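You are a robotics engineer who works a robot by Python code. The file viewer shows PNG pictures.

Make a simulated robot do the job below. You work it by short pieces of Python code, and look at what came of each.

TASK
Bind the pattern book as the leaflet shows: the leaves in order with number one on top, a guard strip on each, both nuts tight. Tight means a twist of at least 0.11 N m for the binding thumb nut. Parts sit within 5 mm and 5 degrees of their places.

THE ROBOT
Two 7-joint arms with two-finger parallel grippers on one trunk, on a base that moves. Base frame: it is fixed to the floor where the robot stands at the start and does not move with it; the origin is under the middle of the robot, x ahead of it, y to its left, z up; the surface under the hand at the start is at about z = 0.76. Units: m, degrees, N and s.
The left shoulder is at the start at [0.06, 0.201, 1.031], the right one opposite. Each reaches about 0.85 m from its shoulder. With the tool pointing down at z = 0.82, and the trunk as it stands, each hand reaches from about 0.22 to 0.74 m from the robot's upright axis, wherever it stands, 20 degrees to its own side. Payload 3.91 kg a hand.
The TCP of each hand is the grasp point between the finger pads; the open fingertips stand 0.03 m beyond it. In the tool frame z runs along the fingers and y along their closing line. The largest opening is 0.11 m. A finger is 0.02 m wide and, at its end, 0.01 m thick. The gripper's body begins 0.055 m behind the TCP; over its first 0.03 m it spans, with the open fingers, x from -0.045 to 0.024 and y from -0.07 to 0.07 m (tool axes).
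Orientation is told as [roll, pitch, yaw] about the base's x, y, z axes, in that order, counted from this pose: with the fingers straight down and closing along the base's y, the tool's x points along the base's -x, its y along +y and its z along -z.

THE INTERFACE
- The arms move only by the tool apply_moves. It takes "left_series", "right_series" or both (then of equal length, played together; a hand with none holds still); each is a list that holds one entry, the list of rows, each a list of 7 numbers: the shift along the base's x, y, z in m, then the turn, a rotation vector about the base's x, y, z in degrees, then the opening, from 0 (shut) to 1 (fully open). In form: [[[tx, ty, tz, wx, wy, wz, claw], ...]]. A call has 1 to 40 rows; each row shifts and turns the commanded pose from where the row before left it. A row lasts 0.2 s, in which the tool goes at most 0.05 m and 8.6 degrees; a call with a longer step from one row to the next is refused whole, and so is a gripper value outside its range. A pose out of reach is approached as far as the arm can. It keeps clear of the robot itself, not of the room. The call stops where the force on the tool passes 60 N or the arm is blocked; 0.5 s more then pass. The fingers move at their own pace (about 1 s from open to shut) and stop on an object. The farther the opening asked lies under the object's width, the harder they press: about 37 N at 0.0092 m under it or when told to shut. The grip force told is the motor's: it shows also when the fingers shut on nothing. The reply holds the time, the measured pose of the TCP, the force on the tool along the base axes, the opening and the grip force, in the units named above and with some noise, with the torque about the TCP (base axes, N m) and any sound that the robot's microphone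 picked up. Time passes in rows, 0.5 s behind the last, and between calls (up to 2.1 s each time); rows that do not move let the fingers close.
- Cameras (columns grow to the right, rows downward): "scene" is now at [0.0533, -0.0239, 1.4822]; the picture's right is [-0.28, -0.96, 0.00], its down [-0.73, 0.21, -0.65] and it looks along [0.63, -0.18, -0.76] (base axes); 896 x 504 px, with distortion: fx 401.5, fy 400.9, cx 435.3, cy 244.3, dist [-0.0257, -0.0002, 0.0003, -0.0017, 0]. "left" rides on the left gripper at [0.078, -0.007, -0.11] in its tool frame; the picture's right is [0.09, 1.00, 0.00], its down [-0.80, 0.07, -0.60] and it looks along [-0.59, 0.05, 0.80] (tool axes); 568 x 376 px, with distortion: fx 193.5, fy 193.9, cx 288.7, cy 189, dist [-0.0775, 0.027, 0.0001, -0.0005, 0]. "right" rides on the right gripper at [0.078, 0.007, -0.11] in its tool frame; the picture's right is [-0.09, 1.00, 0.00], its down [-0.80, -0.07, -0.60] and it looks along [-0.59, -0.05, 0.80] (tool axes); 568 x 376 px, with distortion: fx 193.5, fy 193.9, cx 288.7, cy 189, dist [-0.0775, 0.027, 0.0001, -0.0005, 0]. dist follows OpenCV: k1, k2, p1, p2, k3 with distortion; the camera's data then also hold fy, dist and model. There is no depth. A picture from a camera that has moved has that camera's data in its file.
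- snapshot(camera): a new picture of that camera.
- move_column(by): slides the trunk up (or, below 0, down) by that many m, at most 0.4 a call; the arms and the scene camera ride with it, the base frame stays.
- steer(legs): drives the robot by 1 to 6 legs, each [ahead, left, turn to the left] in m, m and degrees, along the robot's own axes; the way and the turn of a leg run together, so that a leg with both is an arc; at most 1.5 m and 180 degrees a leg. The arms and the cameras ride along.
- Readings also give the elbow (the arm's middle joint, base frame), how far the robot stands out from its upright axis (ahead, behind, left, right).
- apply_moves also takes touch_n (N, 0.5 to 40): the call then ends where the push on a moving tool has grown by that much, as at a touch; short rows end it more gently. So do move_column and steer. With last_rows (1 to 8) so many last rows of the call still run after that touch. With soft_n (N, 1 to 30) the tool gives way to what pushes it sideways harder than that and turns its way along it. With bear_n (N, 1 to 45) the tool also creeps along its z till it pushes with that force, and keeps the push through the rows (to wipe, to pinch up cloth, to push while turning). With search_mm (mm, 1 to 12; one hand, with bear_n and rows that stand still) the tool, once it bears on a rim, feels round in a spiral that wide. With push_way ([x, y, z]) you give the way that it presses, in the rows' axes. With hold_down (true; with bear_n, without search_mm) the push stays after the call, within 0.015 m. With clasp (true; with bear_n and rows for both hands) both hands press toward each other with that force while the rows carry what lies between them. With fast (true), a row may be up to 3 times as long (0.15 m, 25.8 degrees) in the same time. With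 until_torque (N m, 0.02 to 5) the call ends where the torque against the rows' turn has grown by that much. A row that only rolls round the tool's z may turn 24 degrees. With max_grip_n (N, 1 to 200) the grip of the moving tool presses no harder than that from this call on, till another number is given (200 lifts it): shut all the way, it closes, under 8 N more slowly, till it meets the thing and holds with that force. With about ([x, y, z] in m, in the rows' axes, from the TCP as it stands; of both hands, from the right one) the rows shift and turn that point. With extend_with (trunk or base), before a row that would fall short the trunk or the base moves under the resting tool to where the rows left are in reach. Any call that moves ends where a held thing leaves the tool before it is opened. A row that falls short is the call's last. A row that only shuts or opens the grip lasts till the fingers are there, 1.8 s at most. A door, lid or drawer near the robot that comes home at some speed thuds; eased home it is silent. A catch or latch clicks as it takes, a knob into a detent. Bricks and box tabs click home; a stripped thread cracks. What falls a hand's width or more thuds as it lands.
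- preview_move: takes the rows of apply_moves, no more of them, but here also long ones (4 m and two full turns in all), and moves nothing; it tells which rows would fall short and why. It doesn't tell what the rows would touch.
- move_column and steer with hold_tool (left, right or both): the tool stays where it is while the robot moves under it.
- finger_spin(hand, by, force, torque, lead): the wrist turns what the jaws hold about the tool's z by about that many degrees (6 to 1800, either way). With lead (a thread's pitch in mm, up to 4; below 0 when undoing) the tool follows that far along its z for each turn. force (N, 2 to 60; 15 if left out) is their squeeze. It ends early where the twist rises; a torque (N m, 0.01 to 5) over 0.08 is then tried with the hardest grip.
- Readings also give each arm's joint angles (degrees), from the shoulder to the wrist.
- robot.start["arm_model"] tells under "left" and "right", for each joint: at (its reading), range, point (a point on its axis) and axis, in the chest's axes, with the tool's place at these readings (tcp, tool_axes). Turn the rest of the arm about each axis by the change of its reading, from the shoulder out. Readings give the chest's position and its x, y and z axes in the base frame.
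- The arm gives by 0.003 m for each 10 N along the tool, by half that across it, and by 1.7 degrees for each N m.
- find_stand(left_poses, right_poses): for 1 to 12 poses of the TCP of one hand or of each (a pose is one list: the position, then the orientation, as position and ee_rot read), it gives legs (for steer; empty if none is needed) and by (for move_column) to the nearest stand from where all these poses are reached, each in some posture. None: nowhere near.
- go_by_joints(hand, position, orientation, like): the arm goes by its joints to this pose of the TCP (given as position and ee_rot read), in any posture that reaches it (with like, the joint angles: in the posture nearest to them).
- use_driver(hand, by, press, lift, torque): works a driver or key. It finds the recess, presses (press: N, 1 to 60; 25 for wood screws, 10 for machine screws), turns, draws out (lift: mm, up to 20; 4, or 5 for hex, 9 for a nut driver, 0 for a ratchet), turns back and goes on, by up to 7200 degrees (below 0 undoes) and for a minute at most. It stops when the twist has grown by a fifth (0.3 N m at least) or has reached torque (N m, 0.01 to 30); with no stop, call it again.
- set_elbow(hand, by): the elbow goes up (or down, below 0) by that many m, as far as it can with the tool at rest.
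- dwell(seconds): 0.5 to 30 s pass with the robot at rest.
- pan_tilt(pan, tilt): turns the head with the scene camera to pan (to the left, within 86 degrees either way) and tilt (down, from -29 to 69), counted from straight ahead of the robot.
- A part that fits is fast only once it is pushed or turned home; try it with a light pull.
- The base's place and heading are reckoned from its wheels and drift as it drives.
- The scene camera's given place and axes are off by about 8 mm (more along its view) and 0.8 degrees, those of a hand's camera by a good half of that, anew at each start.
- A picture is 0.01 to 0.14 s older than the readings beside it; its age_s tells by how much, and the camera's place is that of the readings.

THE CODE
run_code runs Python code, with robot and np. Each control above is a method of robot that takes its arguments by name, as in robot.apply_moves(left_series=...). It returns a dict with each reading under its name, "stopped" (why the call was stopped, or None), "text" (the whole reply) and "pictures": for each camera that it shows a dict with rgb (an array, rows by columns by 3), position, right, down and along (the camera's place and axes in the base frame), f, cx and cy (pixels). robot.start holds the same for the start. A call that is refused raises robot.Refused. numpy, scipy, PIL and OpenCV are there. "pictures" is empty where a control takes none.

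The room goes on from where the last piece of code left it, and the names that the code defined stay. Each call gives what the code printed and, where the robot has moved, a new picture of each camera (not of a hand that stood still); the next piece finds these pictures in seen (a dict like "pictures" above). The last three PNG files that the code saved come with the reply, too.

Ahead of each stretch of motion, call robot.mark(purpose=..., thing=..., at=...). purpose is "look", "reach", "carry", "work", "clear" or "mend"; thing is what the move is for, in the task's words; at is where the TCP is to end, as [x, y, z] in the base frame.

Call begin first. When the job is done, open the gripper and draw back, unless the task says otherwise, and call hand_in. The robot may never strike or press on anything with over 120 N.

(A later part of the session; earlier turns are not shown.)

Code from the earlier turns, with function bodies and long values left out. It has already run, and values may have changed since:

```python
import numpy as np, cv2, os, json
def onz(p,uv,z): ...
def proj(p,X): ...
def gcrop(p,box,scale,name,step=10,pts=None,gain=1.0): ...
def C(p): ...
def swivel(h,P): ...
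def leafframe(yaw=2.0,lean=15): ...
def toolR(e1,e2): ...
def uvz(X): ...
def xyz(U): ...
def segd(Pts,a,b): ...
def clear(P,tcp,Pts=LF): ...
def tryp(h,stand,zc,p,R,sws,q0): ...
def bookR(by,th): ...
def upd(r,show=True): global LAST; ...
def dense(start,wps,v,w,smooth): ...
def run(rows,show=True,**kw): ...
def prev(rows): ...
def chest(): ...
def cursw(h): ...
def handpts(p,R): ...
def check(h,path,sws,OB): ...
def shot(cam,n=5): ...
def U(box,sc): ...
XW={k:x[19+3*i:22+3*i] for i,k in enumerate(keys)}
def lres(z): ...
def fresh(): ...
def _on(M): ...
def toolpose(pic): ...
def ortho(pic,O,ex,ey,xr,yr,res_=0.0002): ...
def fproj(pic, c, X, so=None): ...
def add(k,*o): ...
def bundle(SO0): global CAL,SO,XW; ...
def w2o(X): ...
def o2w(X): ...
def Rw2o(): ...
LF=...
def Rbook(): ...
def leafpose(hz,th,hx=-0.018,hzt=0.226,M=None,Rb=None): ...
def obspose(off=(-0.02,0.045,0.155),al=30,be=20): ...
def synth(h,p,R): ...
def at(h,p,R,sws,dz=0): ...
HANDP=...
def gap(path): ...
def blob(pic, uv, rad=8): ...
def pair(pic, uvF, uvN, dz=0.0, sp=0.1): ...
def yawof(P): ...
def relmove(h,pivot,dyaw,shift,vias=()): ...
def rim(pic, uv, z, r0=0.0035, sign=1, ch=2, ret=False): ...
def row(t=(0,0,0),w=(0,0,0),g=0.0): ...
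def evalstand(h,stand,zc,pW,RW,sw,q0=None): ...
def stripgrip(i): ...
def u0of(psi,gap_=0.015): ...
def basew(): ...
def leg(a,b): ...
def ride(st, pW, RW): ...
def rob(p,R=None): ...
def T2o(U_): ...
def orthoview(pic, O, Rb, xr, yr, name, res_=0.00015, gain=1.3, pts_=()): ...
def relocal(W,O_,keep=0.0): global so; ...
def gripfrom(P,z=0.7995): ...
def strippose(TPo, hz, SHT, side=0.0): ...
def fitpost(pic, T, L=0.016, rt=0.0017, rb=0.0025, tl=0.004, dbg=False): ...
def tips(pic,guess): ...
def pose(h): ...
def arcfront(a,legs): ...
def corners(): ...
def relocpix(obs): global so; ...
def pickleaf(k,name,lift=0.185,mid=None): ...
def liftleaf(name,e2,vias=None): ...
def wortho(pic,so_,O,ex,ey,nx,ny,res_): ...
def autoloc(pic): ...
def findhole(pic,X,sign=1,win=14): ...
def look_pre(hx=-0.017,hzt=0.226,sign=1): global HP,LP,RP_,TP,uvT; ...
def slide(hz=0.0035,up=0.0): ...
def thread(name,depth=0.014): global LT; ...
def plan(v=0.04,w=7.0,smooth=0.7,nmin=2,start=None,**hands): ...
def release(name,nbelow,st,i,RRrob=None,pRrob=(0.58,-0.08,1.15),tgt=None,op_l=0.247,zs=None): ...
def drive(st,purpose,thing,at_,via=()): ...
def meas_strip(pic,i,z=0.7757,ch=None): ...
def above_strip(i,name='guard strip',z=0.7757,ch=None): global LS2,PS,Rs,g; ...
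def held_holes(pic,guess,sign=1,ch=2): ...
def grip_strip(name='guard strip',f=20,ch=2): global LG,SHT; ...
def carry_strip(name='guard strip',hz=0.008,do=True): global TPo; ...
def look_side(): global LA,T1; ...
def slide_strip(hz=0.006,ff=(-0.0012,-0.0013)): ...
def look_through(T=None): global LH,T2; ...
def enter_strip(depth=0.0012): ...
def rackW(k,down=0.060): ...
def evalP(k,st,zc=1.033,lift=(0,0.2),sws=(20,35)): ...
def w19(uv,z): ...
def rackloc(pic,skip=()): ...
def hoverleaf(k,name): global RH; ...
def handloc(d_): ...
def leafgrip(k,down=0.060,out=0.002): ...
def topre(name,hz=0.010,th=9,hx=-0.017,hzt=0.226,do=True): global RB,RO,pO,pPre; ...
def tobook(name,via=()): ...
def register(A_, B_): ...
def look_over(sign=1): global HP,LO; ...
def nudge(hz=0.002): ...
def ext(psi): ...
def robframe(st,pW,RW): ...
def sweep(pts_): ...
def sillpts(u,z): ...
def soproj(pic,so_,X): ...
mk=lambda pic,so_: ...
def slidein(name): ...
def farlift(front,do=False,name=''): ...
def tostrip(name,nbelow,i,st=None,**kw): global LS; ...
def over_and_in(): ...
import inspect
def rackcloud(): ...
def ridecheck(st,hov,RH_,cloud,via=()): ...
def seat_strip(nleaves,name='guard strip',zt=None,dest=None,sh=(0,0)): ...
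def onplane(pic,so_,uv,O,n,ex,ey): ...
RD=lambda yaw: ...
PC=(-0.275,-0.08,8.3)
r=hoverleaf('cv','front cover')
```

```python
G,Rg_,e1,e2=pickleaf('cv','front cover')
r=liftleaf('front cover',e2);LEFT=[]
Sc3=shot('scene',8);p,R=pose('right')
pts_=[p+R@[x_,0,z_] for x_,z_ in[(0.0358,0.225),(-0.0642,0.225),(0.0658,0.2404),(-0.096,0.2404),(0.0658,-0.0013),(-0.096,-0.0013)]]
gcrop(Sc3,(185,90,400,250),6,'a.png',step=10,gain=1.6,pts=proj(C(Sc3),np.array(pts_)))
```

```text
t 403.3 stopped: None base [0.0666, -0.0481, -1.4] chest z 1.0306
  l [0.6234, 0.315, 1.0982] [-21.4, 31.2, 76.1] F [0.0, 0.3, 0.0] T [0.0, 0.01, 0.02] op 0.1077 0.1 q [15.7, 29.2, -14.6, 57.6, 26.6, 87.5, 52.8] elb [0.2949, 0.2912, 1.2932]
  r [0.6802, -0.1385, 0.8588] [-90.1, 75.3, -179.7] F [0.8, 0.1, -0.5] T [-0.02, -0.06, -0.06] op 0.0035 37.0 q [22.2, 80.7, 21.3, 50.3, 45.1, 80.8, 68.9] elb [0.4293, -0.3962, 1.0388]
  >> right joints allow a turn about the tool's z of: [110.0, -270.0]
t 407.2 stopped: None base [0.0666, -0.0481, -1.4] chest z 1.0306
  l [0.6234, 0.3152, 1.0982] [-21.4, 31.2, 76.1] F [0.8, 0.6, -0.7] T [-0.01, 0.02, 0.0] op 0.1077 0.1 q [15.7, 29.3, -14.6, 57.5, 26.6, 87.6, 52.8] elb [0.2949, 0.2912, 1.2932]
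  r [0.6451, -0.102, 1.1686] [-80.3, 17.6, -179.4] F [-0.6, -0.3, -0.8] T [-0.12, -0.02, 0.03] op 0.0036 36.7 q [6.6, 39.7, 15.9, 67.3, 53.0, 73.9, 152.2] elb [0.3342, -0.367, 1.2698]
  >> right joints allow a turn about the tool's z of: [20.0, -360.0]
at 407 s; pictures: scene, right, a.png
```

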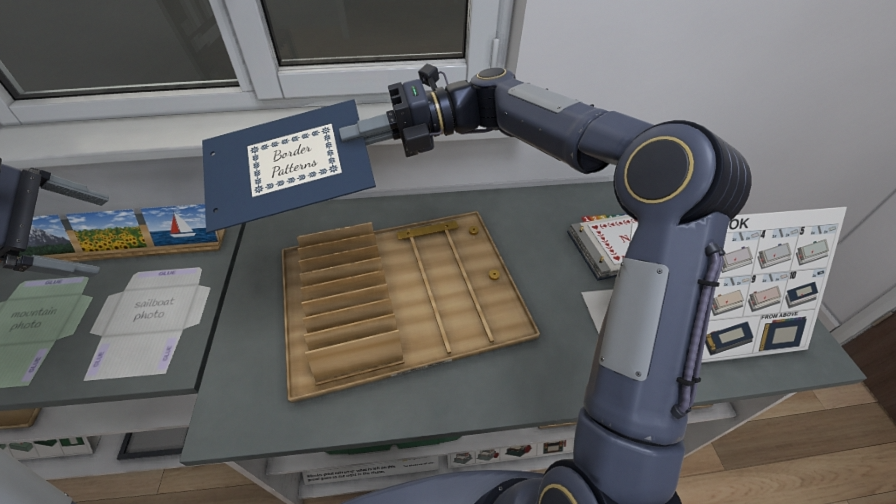

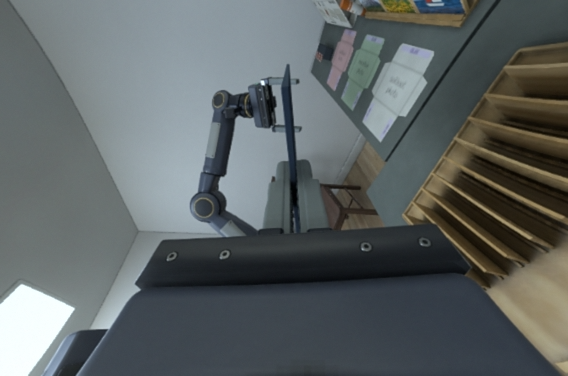

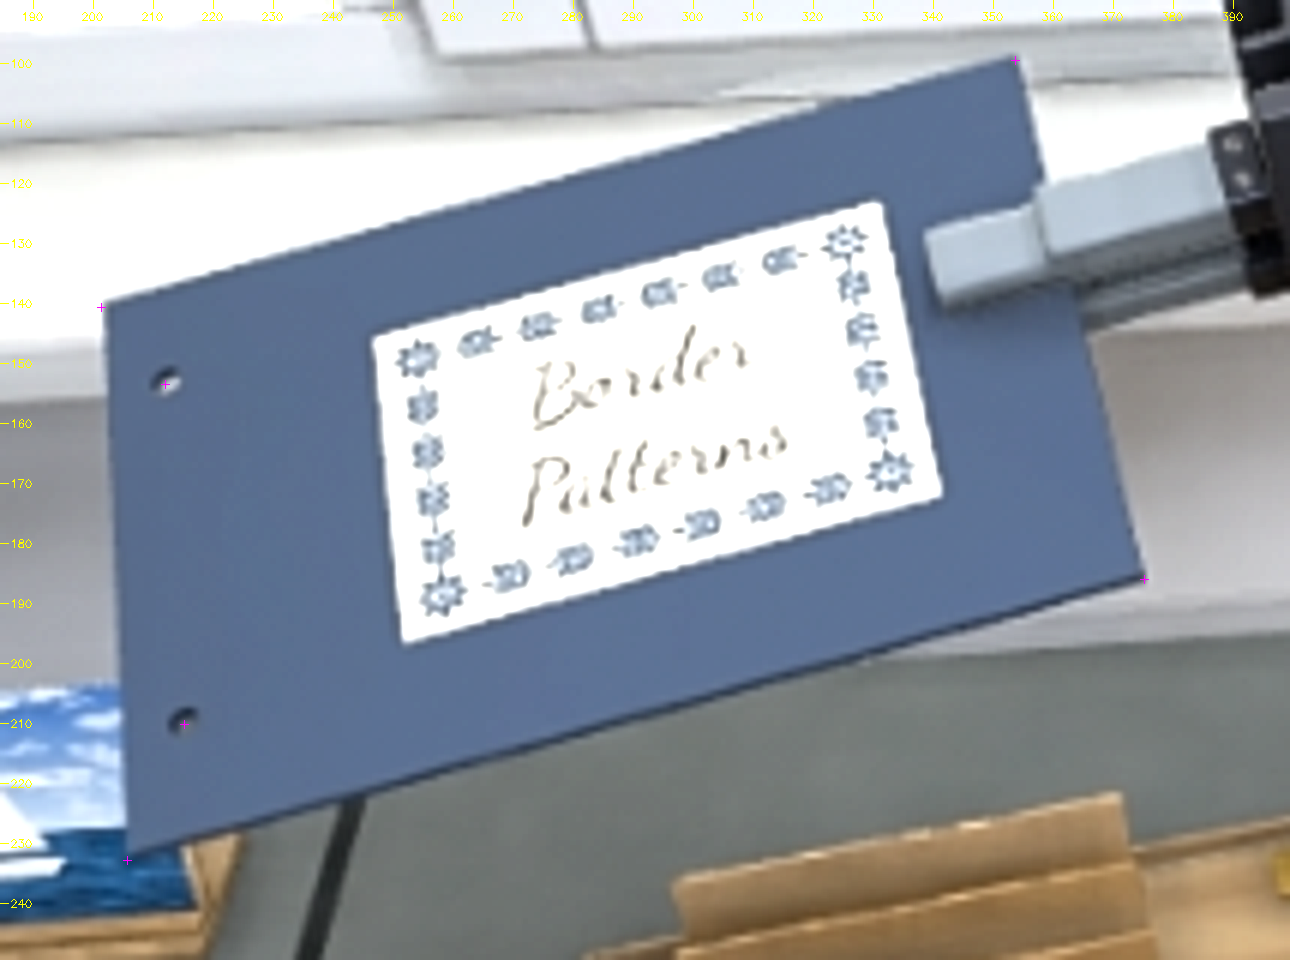

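```python
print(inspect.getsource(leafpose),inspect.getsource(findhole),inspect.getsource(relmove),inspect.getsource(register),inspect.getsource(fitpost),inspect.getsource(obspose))
tobook('front cover');print(cursw('left'))
rows=topre('front cover',hz=0.016,hx=-0.0142,hzt=0.225,do=False)
```

```text
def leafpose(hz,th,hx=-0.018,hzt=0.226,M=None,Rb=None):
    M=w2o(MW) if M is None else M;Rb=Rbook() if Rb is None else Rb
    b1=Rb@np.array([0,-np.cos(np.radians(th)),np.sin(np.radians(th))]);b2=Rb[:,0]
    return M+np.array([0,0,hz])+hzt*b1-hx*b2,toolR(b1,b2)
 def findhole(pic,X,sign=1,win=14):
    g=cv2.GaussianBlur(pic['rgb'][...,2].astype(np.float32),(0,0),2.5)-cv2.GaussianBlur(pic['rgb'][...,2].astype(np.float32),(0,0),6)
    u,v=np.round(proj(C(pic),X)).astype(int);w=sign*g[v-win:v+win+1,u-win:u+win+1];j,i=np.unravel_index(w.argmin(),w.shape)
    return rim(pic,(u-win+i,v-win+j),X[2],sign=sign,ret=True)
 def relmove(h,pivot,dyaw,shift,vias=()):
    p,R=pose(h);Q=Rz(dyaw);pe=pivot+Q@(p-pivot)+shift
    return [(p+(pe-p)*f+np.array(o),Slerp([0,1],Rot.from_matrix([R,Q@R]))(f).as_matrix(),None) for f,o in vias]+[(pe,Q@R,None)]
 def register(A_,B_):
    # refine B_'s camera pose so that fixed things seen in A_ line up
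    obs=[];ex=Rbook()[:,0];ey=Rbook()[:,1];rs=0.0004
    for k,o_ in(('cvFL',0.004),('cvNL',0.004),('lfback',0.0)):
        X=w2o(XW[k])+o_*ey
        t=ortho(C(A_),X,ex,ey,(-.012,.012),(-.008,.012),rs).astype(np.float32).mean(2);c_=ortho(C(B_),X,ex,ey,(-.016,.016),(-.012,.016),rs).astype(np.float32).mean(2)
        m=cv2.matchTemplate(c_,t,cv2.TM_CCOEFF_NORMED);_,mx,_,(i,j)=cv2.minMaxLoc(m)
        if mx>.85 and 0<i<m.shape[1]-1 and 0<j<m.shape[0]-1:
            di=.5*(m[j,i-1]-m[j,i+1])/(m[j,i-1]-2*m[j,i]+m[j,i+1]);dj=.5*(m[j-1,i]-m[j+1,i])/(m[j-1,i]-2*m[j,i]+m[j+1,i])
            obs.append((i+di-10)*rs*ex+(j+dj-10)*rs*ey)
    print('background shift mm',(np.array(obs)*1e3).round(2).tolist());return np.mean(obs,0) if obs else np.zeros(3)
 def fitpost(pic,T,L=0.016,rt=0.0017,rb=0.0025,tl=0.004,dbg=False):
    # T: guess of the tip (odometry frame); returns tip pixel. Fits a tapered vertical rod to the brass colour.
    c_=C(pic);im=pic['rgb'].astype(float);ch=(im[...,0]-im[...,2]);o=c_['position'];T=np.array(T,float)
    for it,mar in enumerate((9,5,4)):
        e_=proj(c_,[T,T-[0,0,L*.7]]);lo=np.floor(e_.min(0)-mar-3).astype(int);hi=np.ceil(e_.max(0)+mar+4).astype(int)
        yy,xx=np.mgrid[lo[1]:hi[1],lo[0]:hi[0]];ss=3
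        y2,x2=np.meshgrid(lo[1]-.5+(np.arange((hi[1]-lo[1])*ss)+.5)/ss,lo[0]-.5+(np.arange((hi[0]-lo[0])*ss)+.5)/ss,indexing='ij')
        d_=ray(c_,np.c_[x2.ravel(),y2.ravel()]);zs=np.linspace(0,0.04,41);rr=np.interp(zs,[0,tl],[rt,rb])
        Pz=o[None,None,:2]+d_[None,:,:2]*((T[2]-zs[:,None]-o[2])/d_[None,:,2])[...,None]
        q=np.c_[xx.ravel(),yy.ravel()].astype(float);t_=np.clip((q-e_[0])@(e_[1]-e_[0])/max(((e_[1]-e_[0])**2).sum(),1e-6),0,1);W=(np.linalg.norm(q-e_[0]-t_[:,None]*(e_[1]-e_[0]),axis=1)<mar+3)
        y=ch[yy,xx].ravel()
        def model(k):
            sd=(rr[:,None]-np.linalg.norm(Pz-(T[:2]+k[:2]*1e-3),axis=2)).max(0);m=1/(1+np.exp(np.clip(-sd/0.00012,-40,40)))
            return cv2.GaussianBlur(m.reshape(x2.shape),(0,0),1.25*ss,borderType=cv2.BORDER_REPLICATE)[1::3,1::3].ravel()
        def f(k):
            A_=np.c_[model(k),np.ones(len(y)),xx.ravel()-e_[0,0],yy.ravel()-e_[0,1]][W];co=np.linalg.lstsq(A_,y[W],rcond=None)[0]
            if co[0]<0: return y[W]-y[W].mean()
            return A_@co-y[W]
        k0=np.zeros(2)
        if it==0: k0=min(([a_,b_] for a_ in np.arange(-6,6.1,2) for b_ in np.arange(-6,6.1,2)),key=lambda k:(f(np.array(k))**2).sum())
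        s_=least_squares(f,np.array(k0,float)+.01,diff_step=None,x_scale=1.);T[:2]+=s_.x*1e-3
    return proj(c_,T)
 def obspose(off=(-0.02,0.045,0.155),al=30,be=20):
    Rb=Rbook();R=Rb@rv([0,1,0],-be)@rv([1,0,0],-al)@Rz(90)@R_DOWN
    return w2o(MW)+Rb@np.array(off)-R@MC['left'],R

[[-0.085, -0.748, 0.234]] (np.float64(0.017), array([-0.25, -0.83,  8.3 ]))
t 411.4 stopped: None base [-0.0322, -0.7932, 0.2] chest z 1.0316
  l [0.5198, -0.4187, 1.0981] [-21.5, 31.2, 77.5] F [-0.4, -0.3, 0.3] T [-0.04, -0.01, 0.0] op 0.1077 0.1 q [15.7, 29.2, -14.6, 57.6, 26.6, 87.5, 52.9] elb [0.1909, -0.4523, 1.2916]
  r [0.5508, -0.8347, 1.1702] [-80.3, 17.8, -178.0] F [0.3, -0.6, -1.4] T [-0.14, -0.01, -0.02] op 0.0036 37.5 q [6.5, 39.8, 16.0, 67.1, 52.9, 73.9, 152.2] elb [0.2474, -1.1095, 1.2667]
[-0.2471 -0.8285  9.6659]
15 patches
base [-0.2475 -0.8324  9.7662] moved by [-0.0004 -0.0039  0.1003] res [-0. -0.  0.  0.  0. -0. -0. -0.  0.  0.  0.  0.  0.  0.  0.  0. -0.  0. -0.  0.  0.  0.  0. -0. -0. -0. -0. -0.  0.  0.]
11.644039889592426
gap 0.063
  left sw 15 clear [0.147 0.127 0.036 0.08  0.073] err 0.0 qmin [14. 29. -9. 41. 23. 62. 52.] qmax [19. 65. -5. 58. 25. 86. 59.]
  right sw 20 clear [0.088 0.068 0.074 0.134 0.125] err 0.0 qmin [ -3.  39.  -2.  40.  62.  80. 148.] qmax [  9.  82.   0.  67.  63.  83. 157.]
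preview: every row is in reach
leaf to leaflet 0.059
at 411 s; pictures: scene, right, left
```

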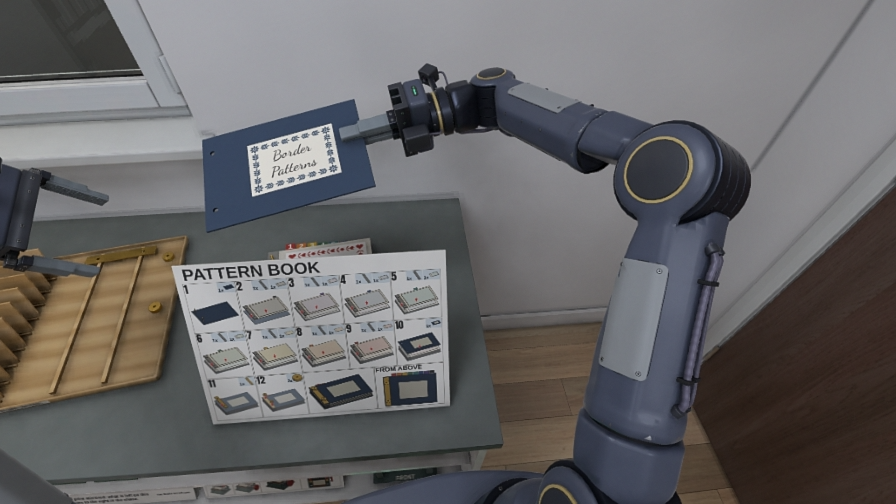

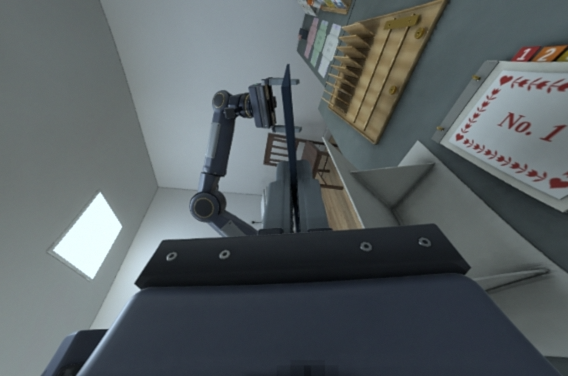

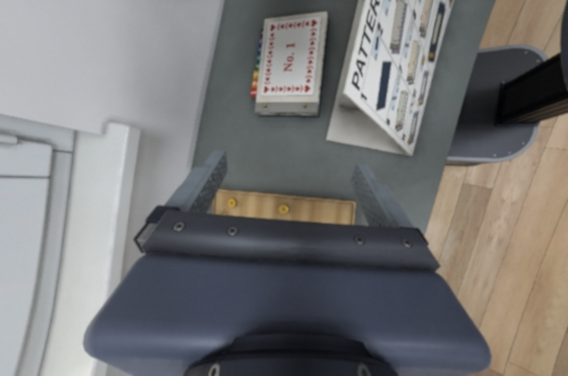

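```python
r=topre('front cover',hz=0.015,hx=-0.0142,hzt=0.225)
LP=shot('left',16);RP_=shot('right',6);p,R=toolpose(RP_)
g_=w2o([XW['postF top'],XW['postN top']]);g_[:,2]=0.808
TP,uvT=tips(LP,g_);print(TP,yawof(TP))
Hg=np.array([p+R@[-0.0142+s_*.05,0.002,0.225] for s_ in(1,-1)])
gcrop(LP,(240,50,440,150),7,'a.png',pts=np.r_[uvT,proj(C(LP),Hg)],gain=2.0);gcrop(RP_,(270,60,340,160),8,'b.png',gain=1.4)
```

```text
gap 0.063
  left sw 15 clear [0.147 0.127 0.036 0.08  0.072] err 0.0 qmin [14. 29. -9. 41. 23. 62. 52.] qmax [19. 65. -5. 58. 25. 86. 59.]
  right sw 20 clear [0.088 0.068 0.074 0.134 0.125] err 0.0 qmin [ -3.  39.  -2.  40.  62.  80. 148.] qmax [  9.  82.   0.  67.  63.  83. 157.]
preview: every row is in reach
leaf to leaflet 0.058
t 414.4 stopped: None base [-0.0321, -0.7931, 0.2] chest z 1.0309
  l [0.6529, -0.5295, 0.8376] [-21.1, 30.8, 76.3] F [-0.1, 0.4, -0.2] T [0.0, 0.02, 0.01] op 0.1077 0.0 q [13.4, 64.6, -9.7, 46.6, 30.0, 62.7, 50.2] elb [0.3319, -0.4792, 1.1457]
  r [0.6331, -0.8469, 0.8572] [-81.1, 0.0, 177.9] F [1.0, -0.5, -1.2] T [-0.14, 0.0, -0.03] op 0.0036 37.2 q [13.0, 81.5, 10.7, 41.0, 51.5, 76.9, 149.5] elb [0.3597, -1.0854, 1.0505]
  >> left joints allow a turn about the tool's z of: [240.0, -130.0]
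  >> right joints allow a turn about the tool's z of: [20.0, -340.0]
10.41416312438796 31.10319706665372
[[ 0.6796 -0.5991  0.8086]
 [ 0.5796 -0.5954  0.8086]] -2.1650994242031993
at 414 s; pictures: scene, right, left, a.png, b.png
```

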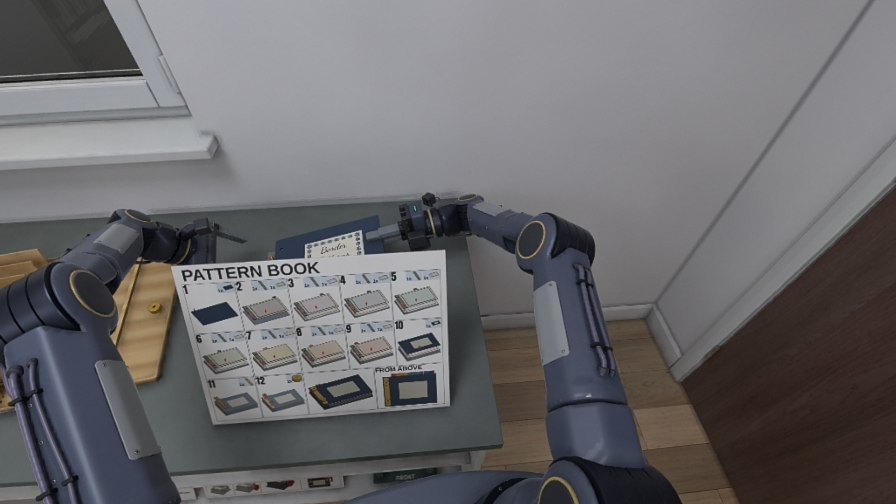

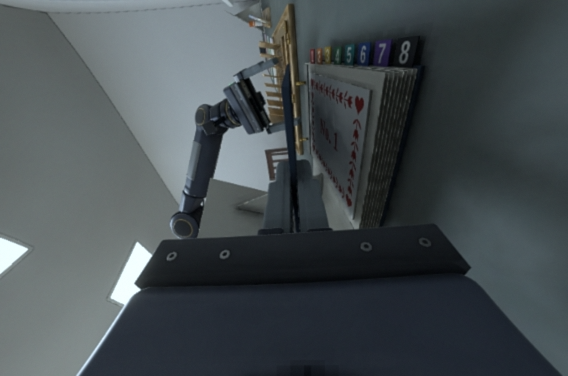

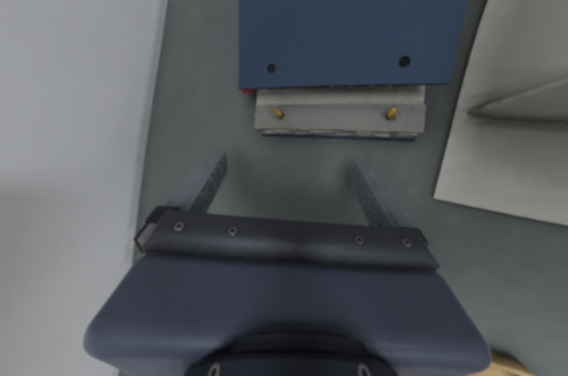

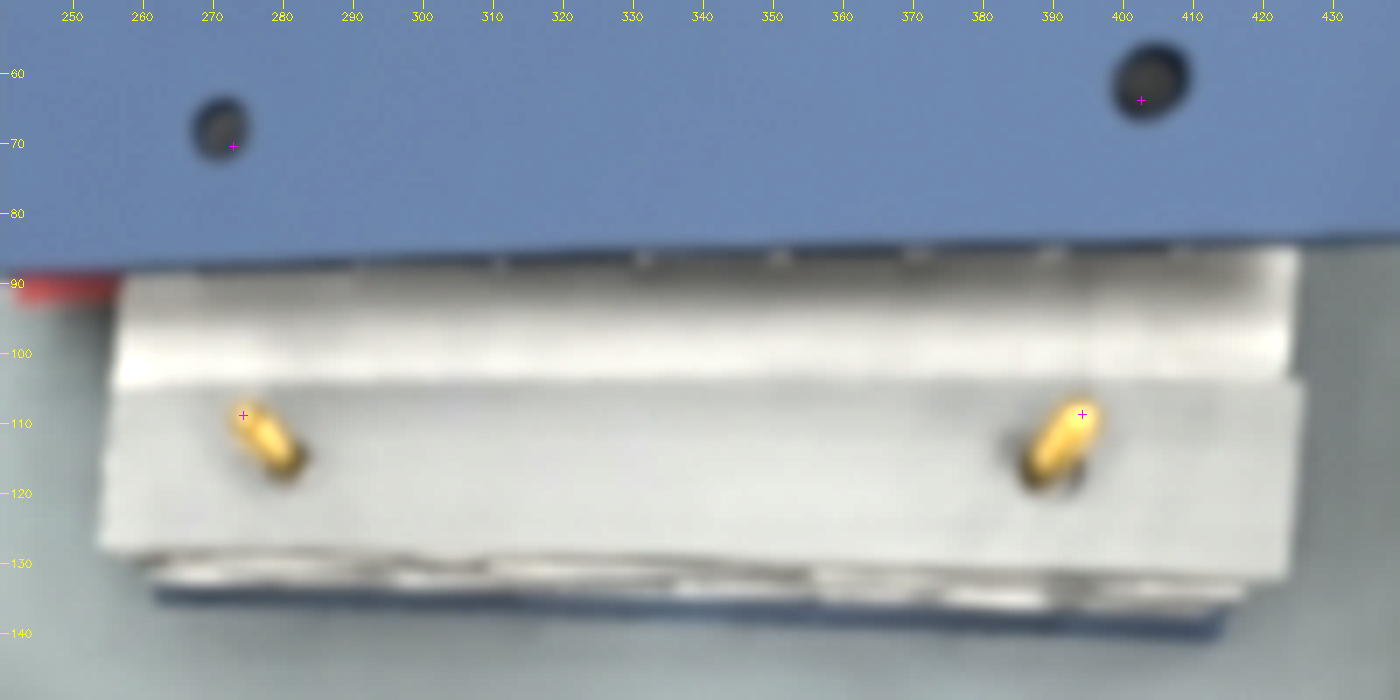

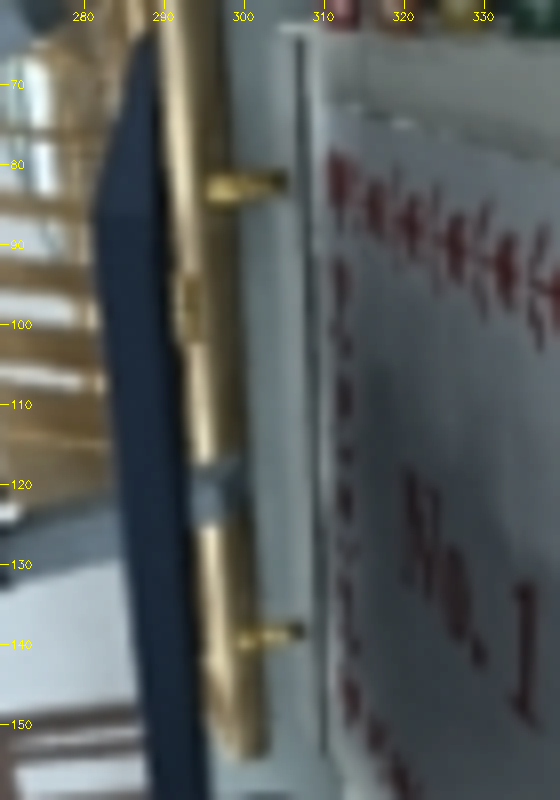

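```python
look_pre(hx=-0.0142,hzt=0.225)
r=slide(0.0052,-0.001); look_over()
```

```text
tips [[0.6796, -0.5991, 0.8085], [0.5796, -0.5954, 0.8085]] -2.15 holes [[0.6782, -0.6274, 0.8246], [0.5783, -0.6231, 0.8246]] -2.46 rim [(np.float64(3.79), np.float64(0.11)), (np.float64(3.81), np.float64(0.12))] in tool [[0.0361, -0.0017, 0.2244], [-0.0639, -0.002, 0.2248]]
t 415.7 stopped: None base [-0.0321, -0.7931, 0.2] chest z 1.0309
  l [0.6528, -0.5294, 0.8379] [-21.1, 30.8, 76.4] F [-0.1, -0.9, 0.0] T [-0.03, 0.0, 0.0] op 0.1077 0.1 q [13.4, 64.6, -9.7, 46.6, 30.0, 62.8, 50.2] elb [0.3319, -0.4792, 1.1457]
  r [0.6367, -0.817, 0.8478] [-81.1, 0.0, 177.9] F [0.0, 0.9, -1.6] T [-0.12, 0.0, -0.02] op 0.0036 36.6 q [10.7, 84.4, 11.2, 38.7, 51.9, 74.9, 149.9] elb [0.3626, -1.0665, 1.0411]
  >> right joints allow a turn about the tool's z of: [20.0, -340.0]
cam moved [0.1 0.1 0.3]
background shift mm [[0.65, -0.02, 0.0], [-0.22, 0.06, 0.0], [0.05, -0.05, 0.0]]
holes - tips mm [[2.06, 0.4, 5.5], [2.09, 1.13, 5.5]] rim [(np.float64(3.42), np.float64(0.13)), (np.float64(3.55), np.float64(0.11))]
at 416 s; pictures: scene, right, b.png, a.png
```

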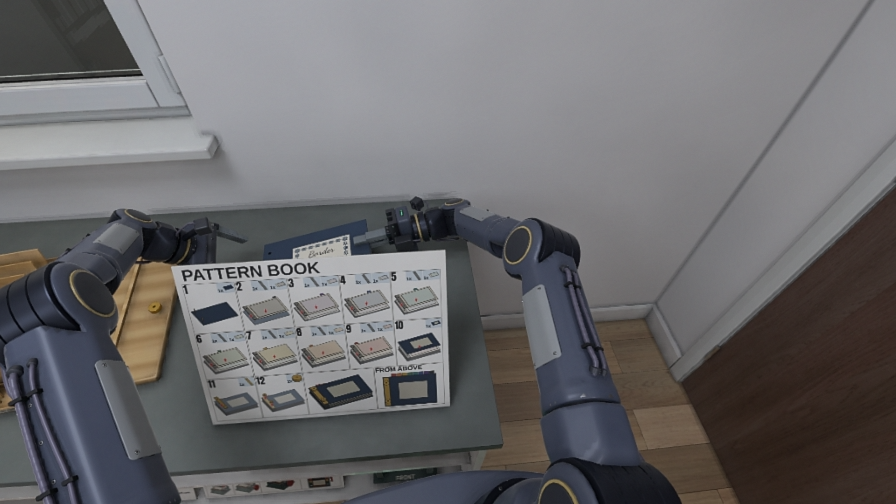

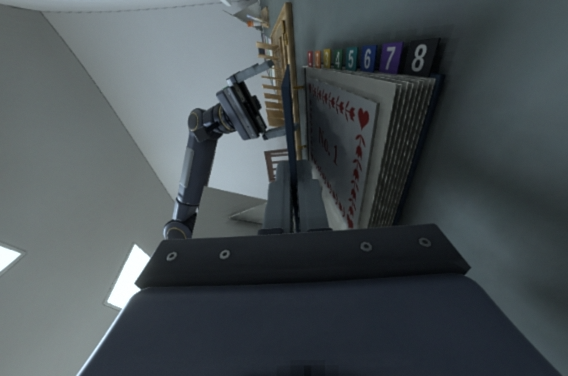

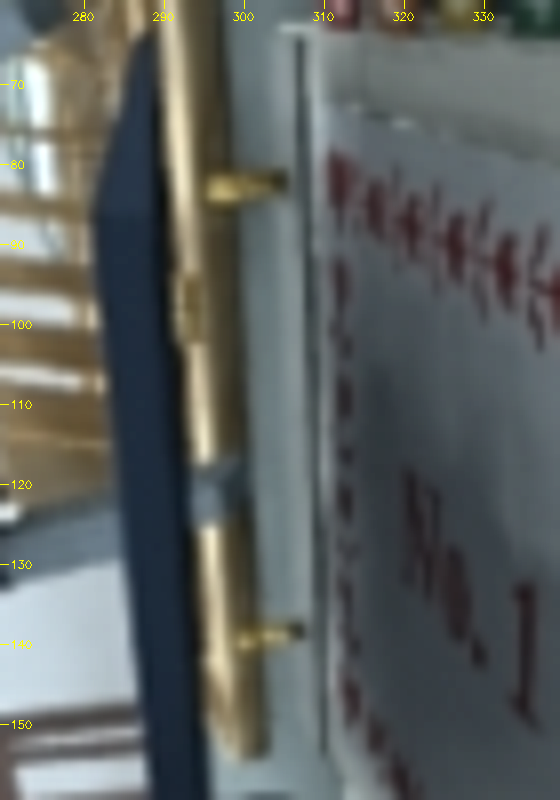

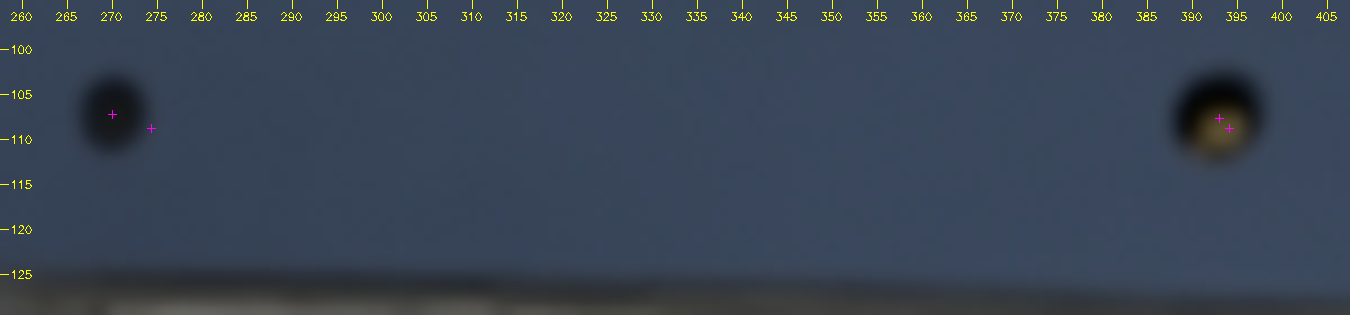

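```python
nudge(0.0045);look_over()
```

```text
t 416.5 stopped: None base [-0.0321, -0.793, 0.2] chest z 1.0309
  l [0.6528, -0.5294, 0.8379] [-21.1, 30.8, 76.4] F [1.0, 0.8, 0.6] T [0.0, 0.01, -0.01] op 0.1077 0.0 q [13.4, 64.6, -9.7, 46.5, 30.0, 62.8, 50.2] elb [0.3319, -0.4792, 1.1457]
  r [0.6338, -0.8182, 0.8463] [-81.1, 0.0, 177.9] F [0.8, -0.1, -1.6] T [-0.13, -0.02, -0.02] op 0.0036 37.2 q [11.0, 83.9, 11.3, 39.9, 52.0, 74.5, 149.3] elb [0.363, -1.0691, 1.045]
  >> right joints allow a turn about the tool's z of: [20.0, -340.0]
cam moved [0.1 0.2 0.3]
background shift mm [[0.55, 0.1, 0.0], [-0.14, 0.11, 0.0], [-0.02, 0.03, 0.0]]
holes - tips mm [[-0.29, -0.49, 5.61], [-0.28, -0.33, 5.61]] rim [(np.float64(3.36), np.float64(0.17)), (np.float64(3.26), np.float64(0.52))]
at 417 s; pictures: scene, a.png
```

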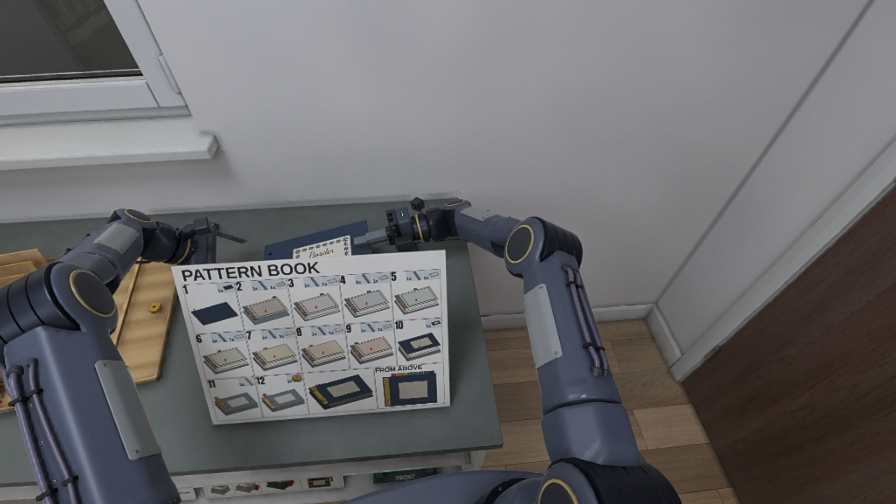

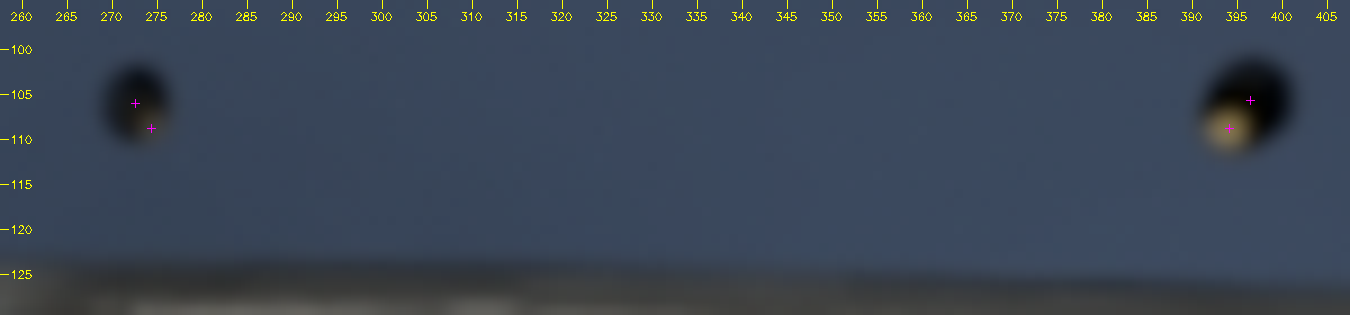

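```python
r=thread('front cover',0.009)
```

```text
t 417.9 stopped: None base [-0.0321, -0.7931, 0.2] chest z 1.0308
  l [0.6529, -0.5294, 0.8378] [-21.1, 30.8, 76.4] F [0.3, 0.3, 0.8] T [-0.01, 0.01, 0.03] op 0.1077 0.1 q [13.4, 64.6, -9.7, 46.6, 30.0, 62.8, 50.2] elb [0.3319, -0.4792, 1.1457]
  r [0.6342, -0.818, 0.8317] [-81.1, 0.0, 177.9] F [-0.3, -0.3, -1.5] T [-0.14, 0.02, 0.01] op 0.0036 36.9 q [11.1, 86.2, 11.1, 37.7, 51.8, 75.0, 148.9] elb [0.3634, -1.0666, 1.0291]
  >> right joints allow a turn about the tool's z of: [20.0, -340.0]
at 418 s; pictures: scene, right, a.png
```

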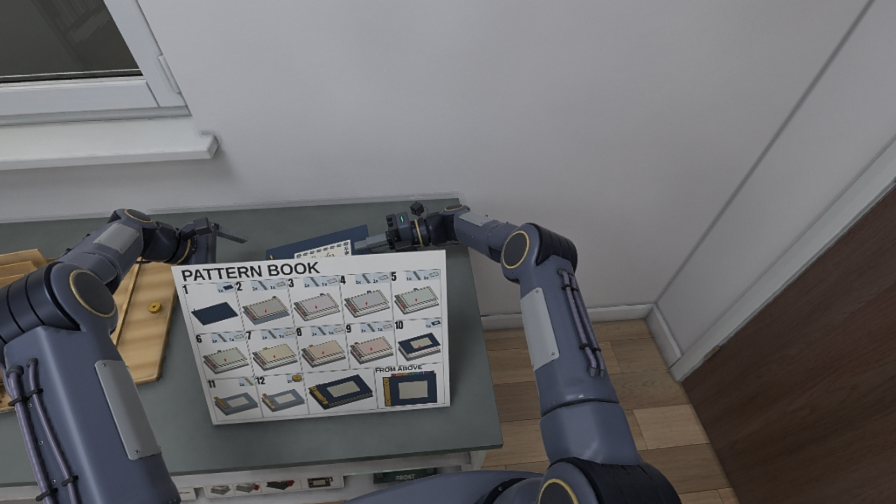

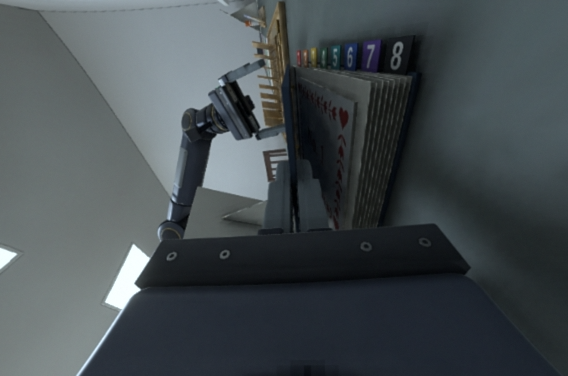

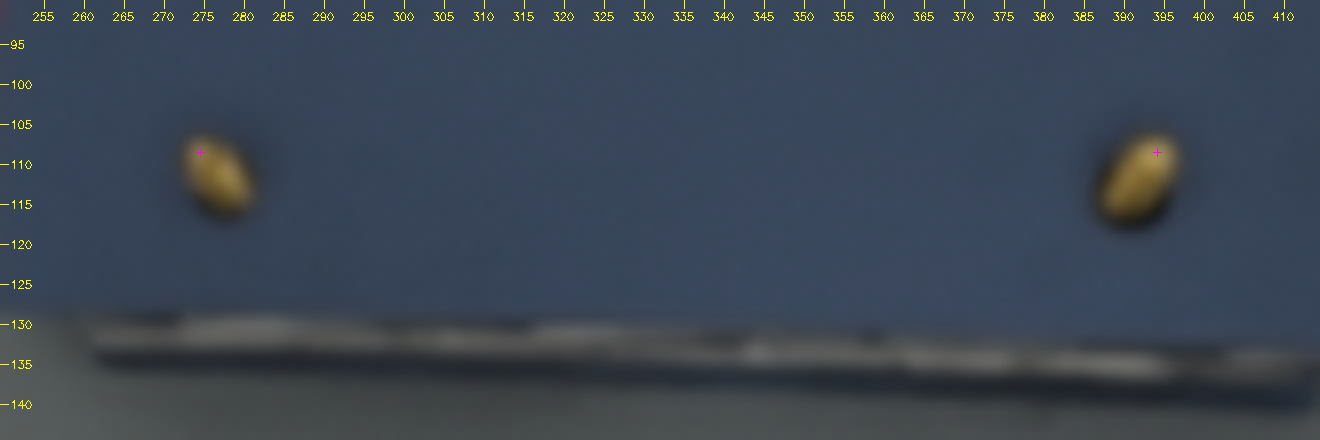

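```python
for k in XW:
    if k.startswith('lf') or k.startswith('nut') or k.startswith('post') or k.startswith('s9') or k.startswith('t') or k.startswith('cv'): print(k,uvz(XW[k]).round(4))
print(LF.shape,LF.min(0),LF.max(0));print(HANDP.shape,HANDP.round(3).tolist())
for uv in [(468,113),(434,199),(487,0)]: print(uv,uvz(o2w(onz(C(LP),uv,0.763))))
gcrop(LH,(430,100,568,260),7,'a.png',step=10,gain=1.3)
gcrop(LA,(400,100,540,270),7,'b.png',step=10,gain=1.3)
```

```text
cv TR [ 0.3636 -0.0673  0.9224]
tab3 [0.1612 0.0426 0.9269]
tab6 [ 0.2099 -0.0242  0.9259]
tab1 [0.2251 0.1031 0.9262]
tab4 [0.3096 0.0417 0.9277]
tab2 [0.4095 0.1099 0.9253]
tray NL [0.0782 0.142  0.7728]
tray NR [ 0.1624 -0.3457  0.7702]
nut [ 0.3219 -0.2866  0.7765]
nut2 [ 0.4659 -0.264   0.7763]
lfBL [ 0.0684 -0.4755  0.7646]
lfBR [ 0.071  -0.8973  0.764 ]
lfback [ 0.2615 -0.474   0.762 ]
cvFL [ 0.4516 -0.5024  0.7619]
postF base [ 0.4236 -0.5216  0.7638]
postF top [ 0.4232 -0.5218  0.8077]
cv TL [0.3213 0.1696 0.9234]
tab5 [0.4583 0.0438 0.9253]
tab7 [ 0.3955 -0.017   0.9246]
lfTL [ 0.2207 -0.4754  1.0243]
lfTR [ 0.2221 -0.897   1.0242]
cvNL [ 0.2914 -0.5229  0.7624]
cvFR [ 0.4823 -0.7413  0.7618]
cvNR [ 0.3211 -0.7605  0.7611]
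postN base [ 0.3243 -0.5342  0.7642]
postN top [ 0.3236 -0.534   0.8083]
s9 hL [ 0.4707 -0.098   0.7748]
s9 hR [ 0.4846 -0.1995  0.7787]
(1000, 3) [ 0.07  -0.898  0.763] [ 0.222 -0.475  1.026]
(63, 3) [[-0.045, -0.07, -0.055], [-0.045, -0.07, -0.09], [-0.045, -0.07, -0.125], [-0.045, -0.035, -0.055], [-0.045, -0.035, -0.09], [-0.045, -0.035, -0.125], [-0.045, 0.0, -0.055], [-0.045, 0.0, -0.09], [-0.045, 0.0, -0.125], [-0.045, 0.035, -0.055], [-0.045, 0.035, -0.09], [-0.045, 0.035, -0.125], [-0.045, 0.07, -0.055], [-0.045, 0.07, -0.09], [-0.045, 0.07, -0.125], [-0.01, -0.07, -0.055], [-0.01, -0.07, -0.09], [-0.01, -0.07, -0.125], [-0.01, -0.035, -0.055], [-0.01, -0.035, -0.09], [-0.01, -0.035, -0.125], [-0.01, 0.0, -0.055], [-0.01, 0.0, -0.09], [-0.01, 0.0, -0.125], [-0.01, 0.035, -0.055], [-0.01, 0.035, -0.09], [-0.01, 0.035, -0.125], [-0.01, 0.07, -0.055], [-0.01, 0.07, -0.09], [-0.01, 0.07, -0.125], [0.024, -0.07, -0.055], [0.024, -0.07, -0.09], [0.024, -0.07, -0.125], [0.024, -0.035, -0.055], [0.024, -0.035, -0.09], [0.024, -0.035, -0.125], [0.024, 0.0, -0.055], [0.024, 0.0, -0.09], [0.024, 0.0, -0.125], [0.024, 0.035, -0.055], [0.024, 0.035, -0.09], [0.024, 0.035, -0.125], [0.024, 0.07, -0.055], [0.024, 0.07, -0.09], [0.024, 0.07, -0.125], [0.06, -0.025, -0.09], [0.06, -0.025, -0.13], [0.06, -0.025, -0.16], [0.06, 0.02, -0.09], [0.06, 0.02, -0.13], [0.06, 0.02, -0.16], [0.1, -0.025, -0.09], [0.1, -0.025, -0.13], [0.1, -0.025, -0.16], [0.1, 0.02, -0.09], [0.1, 0.02, -0.13], [0.1, 0.02, -0.16], [0.0, -0.065, 0.03], [0.0, -0.065, 0.0], [0.0, -0.065, -0.03], [0.0, 0.065, 0.03], [0.0, 0.065, 0.0], [0.0, 0.065, -0.03]]
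(468, 113) [ 0.2507 -0.5584  0.763 ]
(434, 199) [ 0.2598 -0.4734  0.763 ]
(487, 0) [ 0.2625 -0.655   0.763 ]
at 418 s; pictures: a.png, b.png
```

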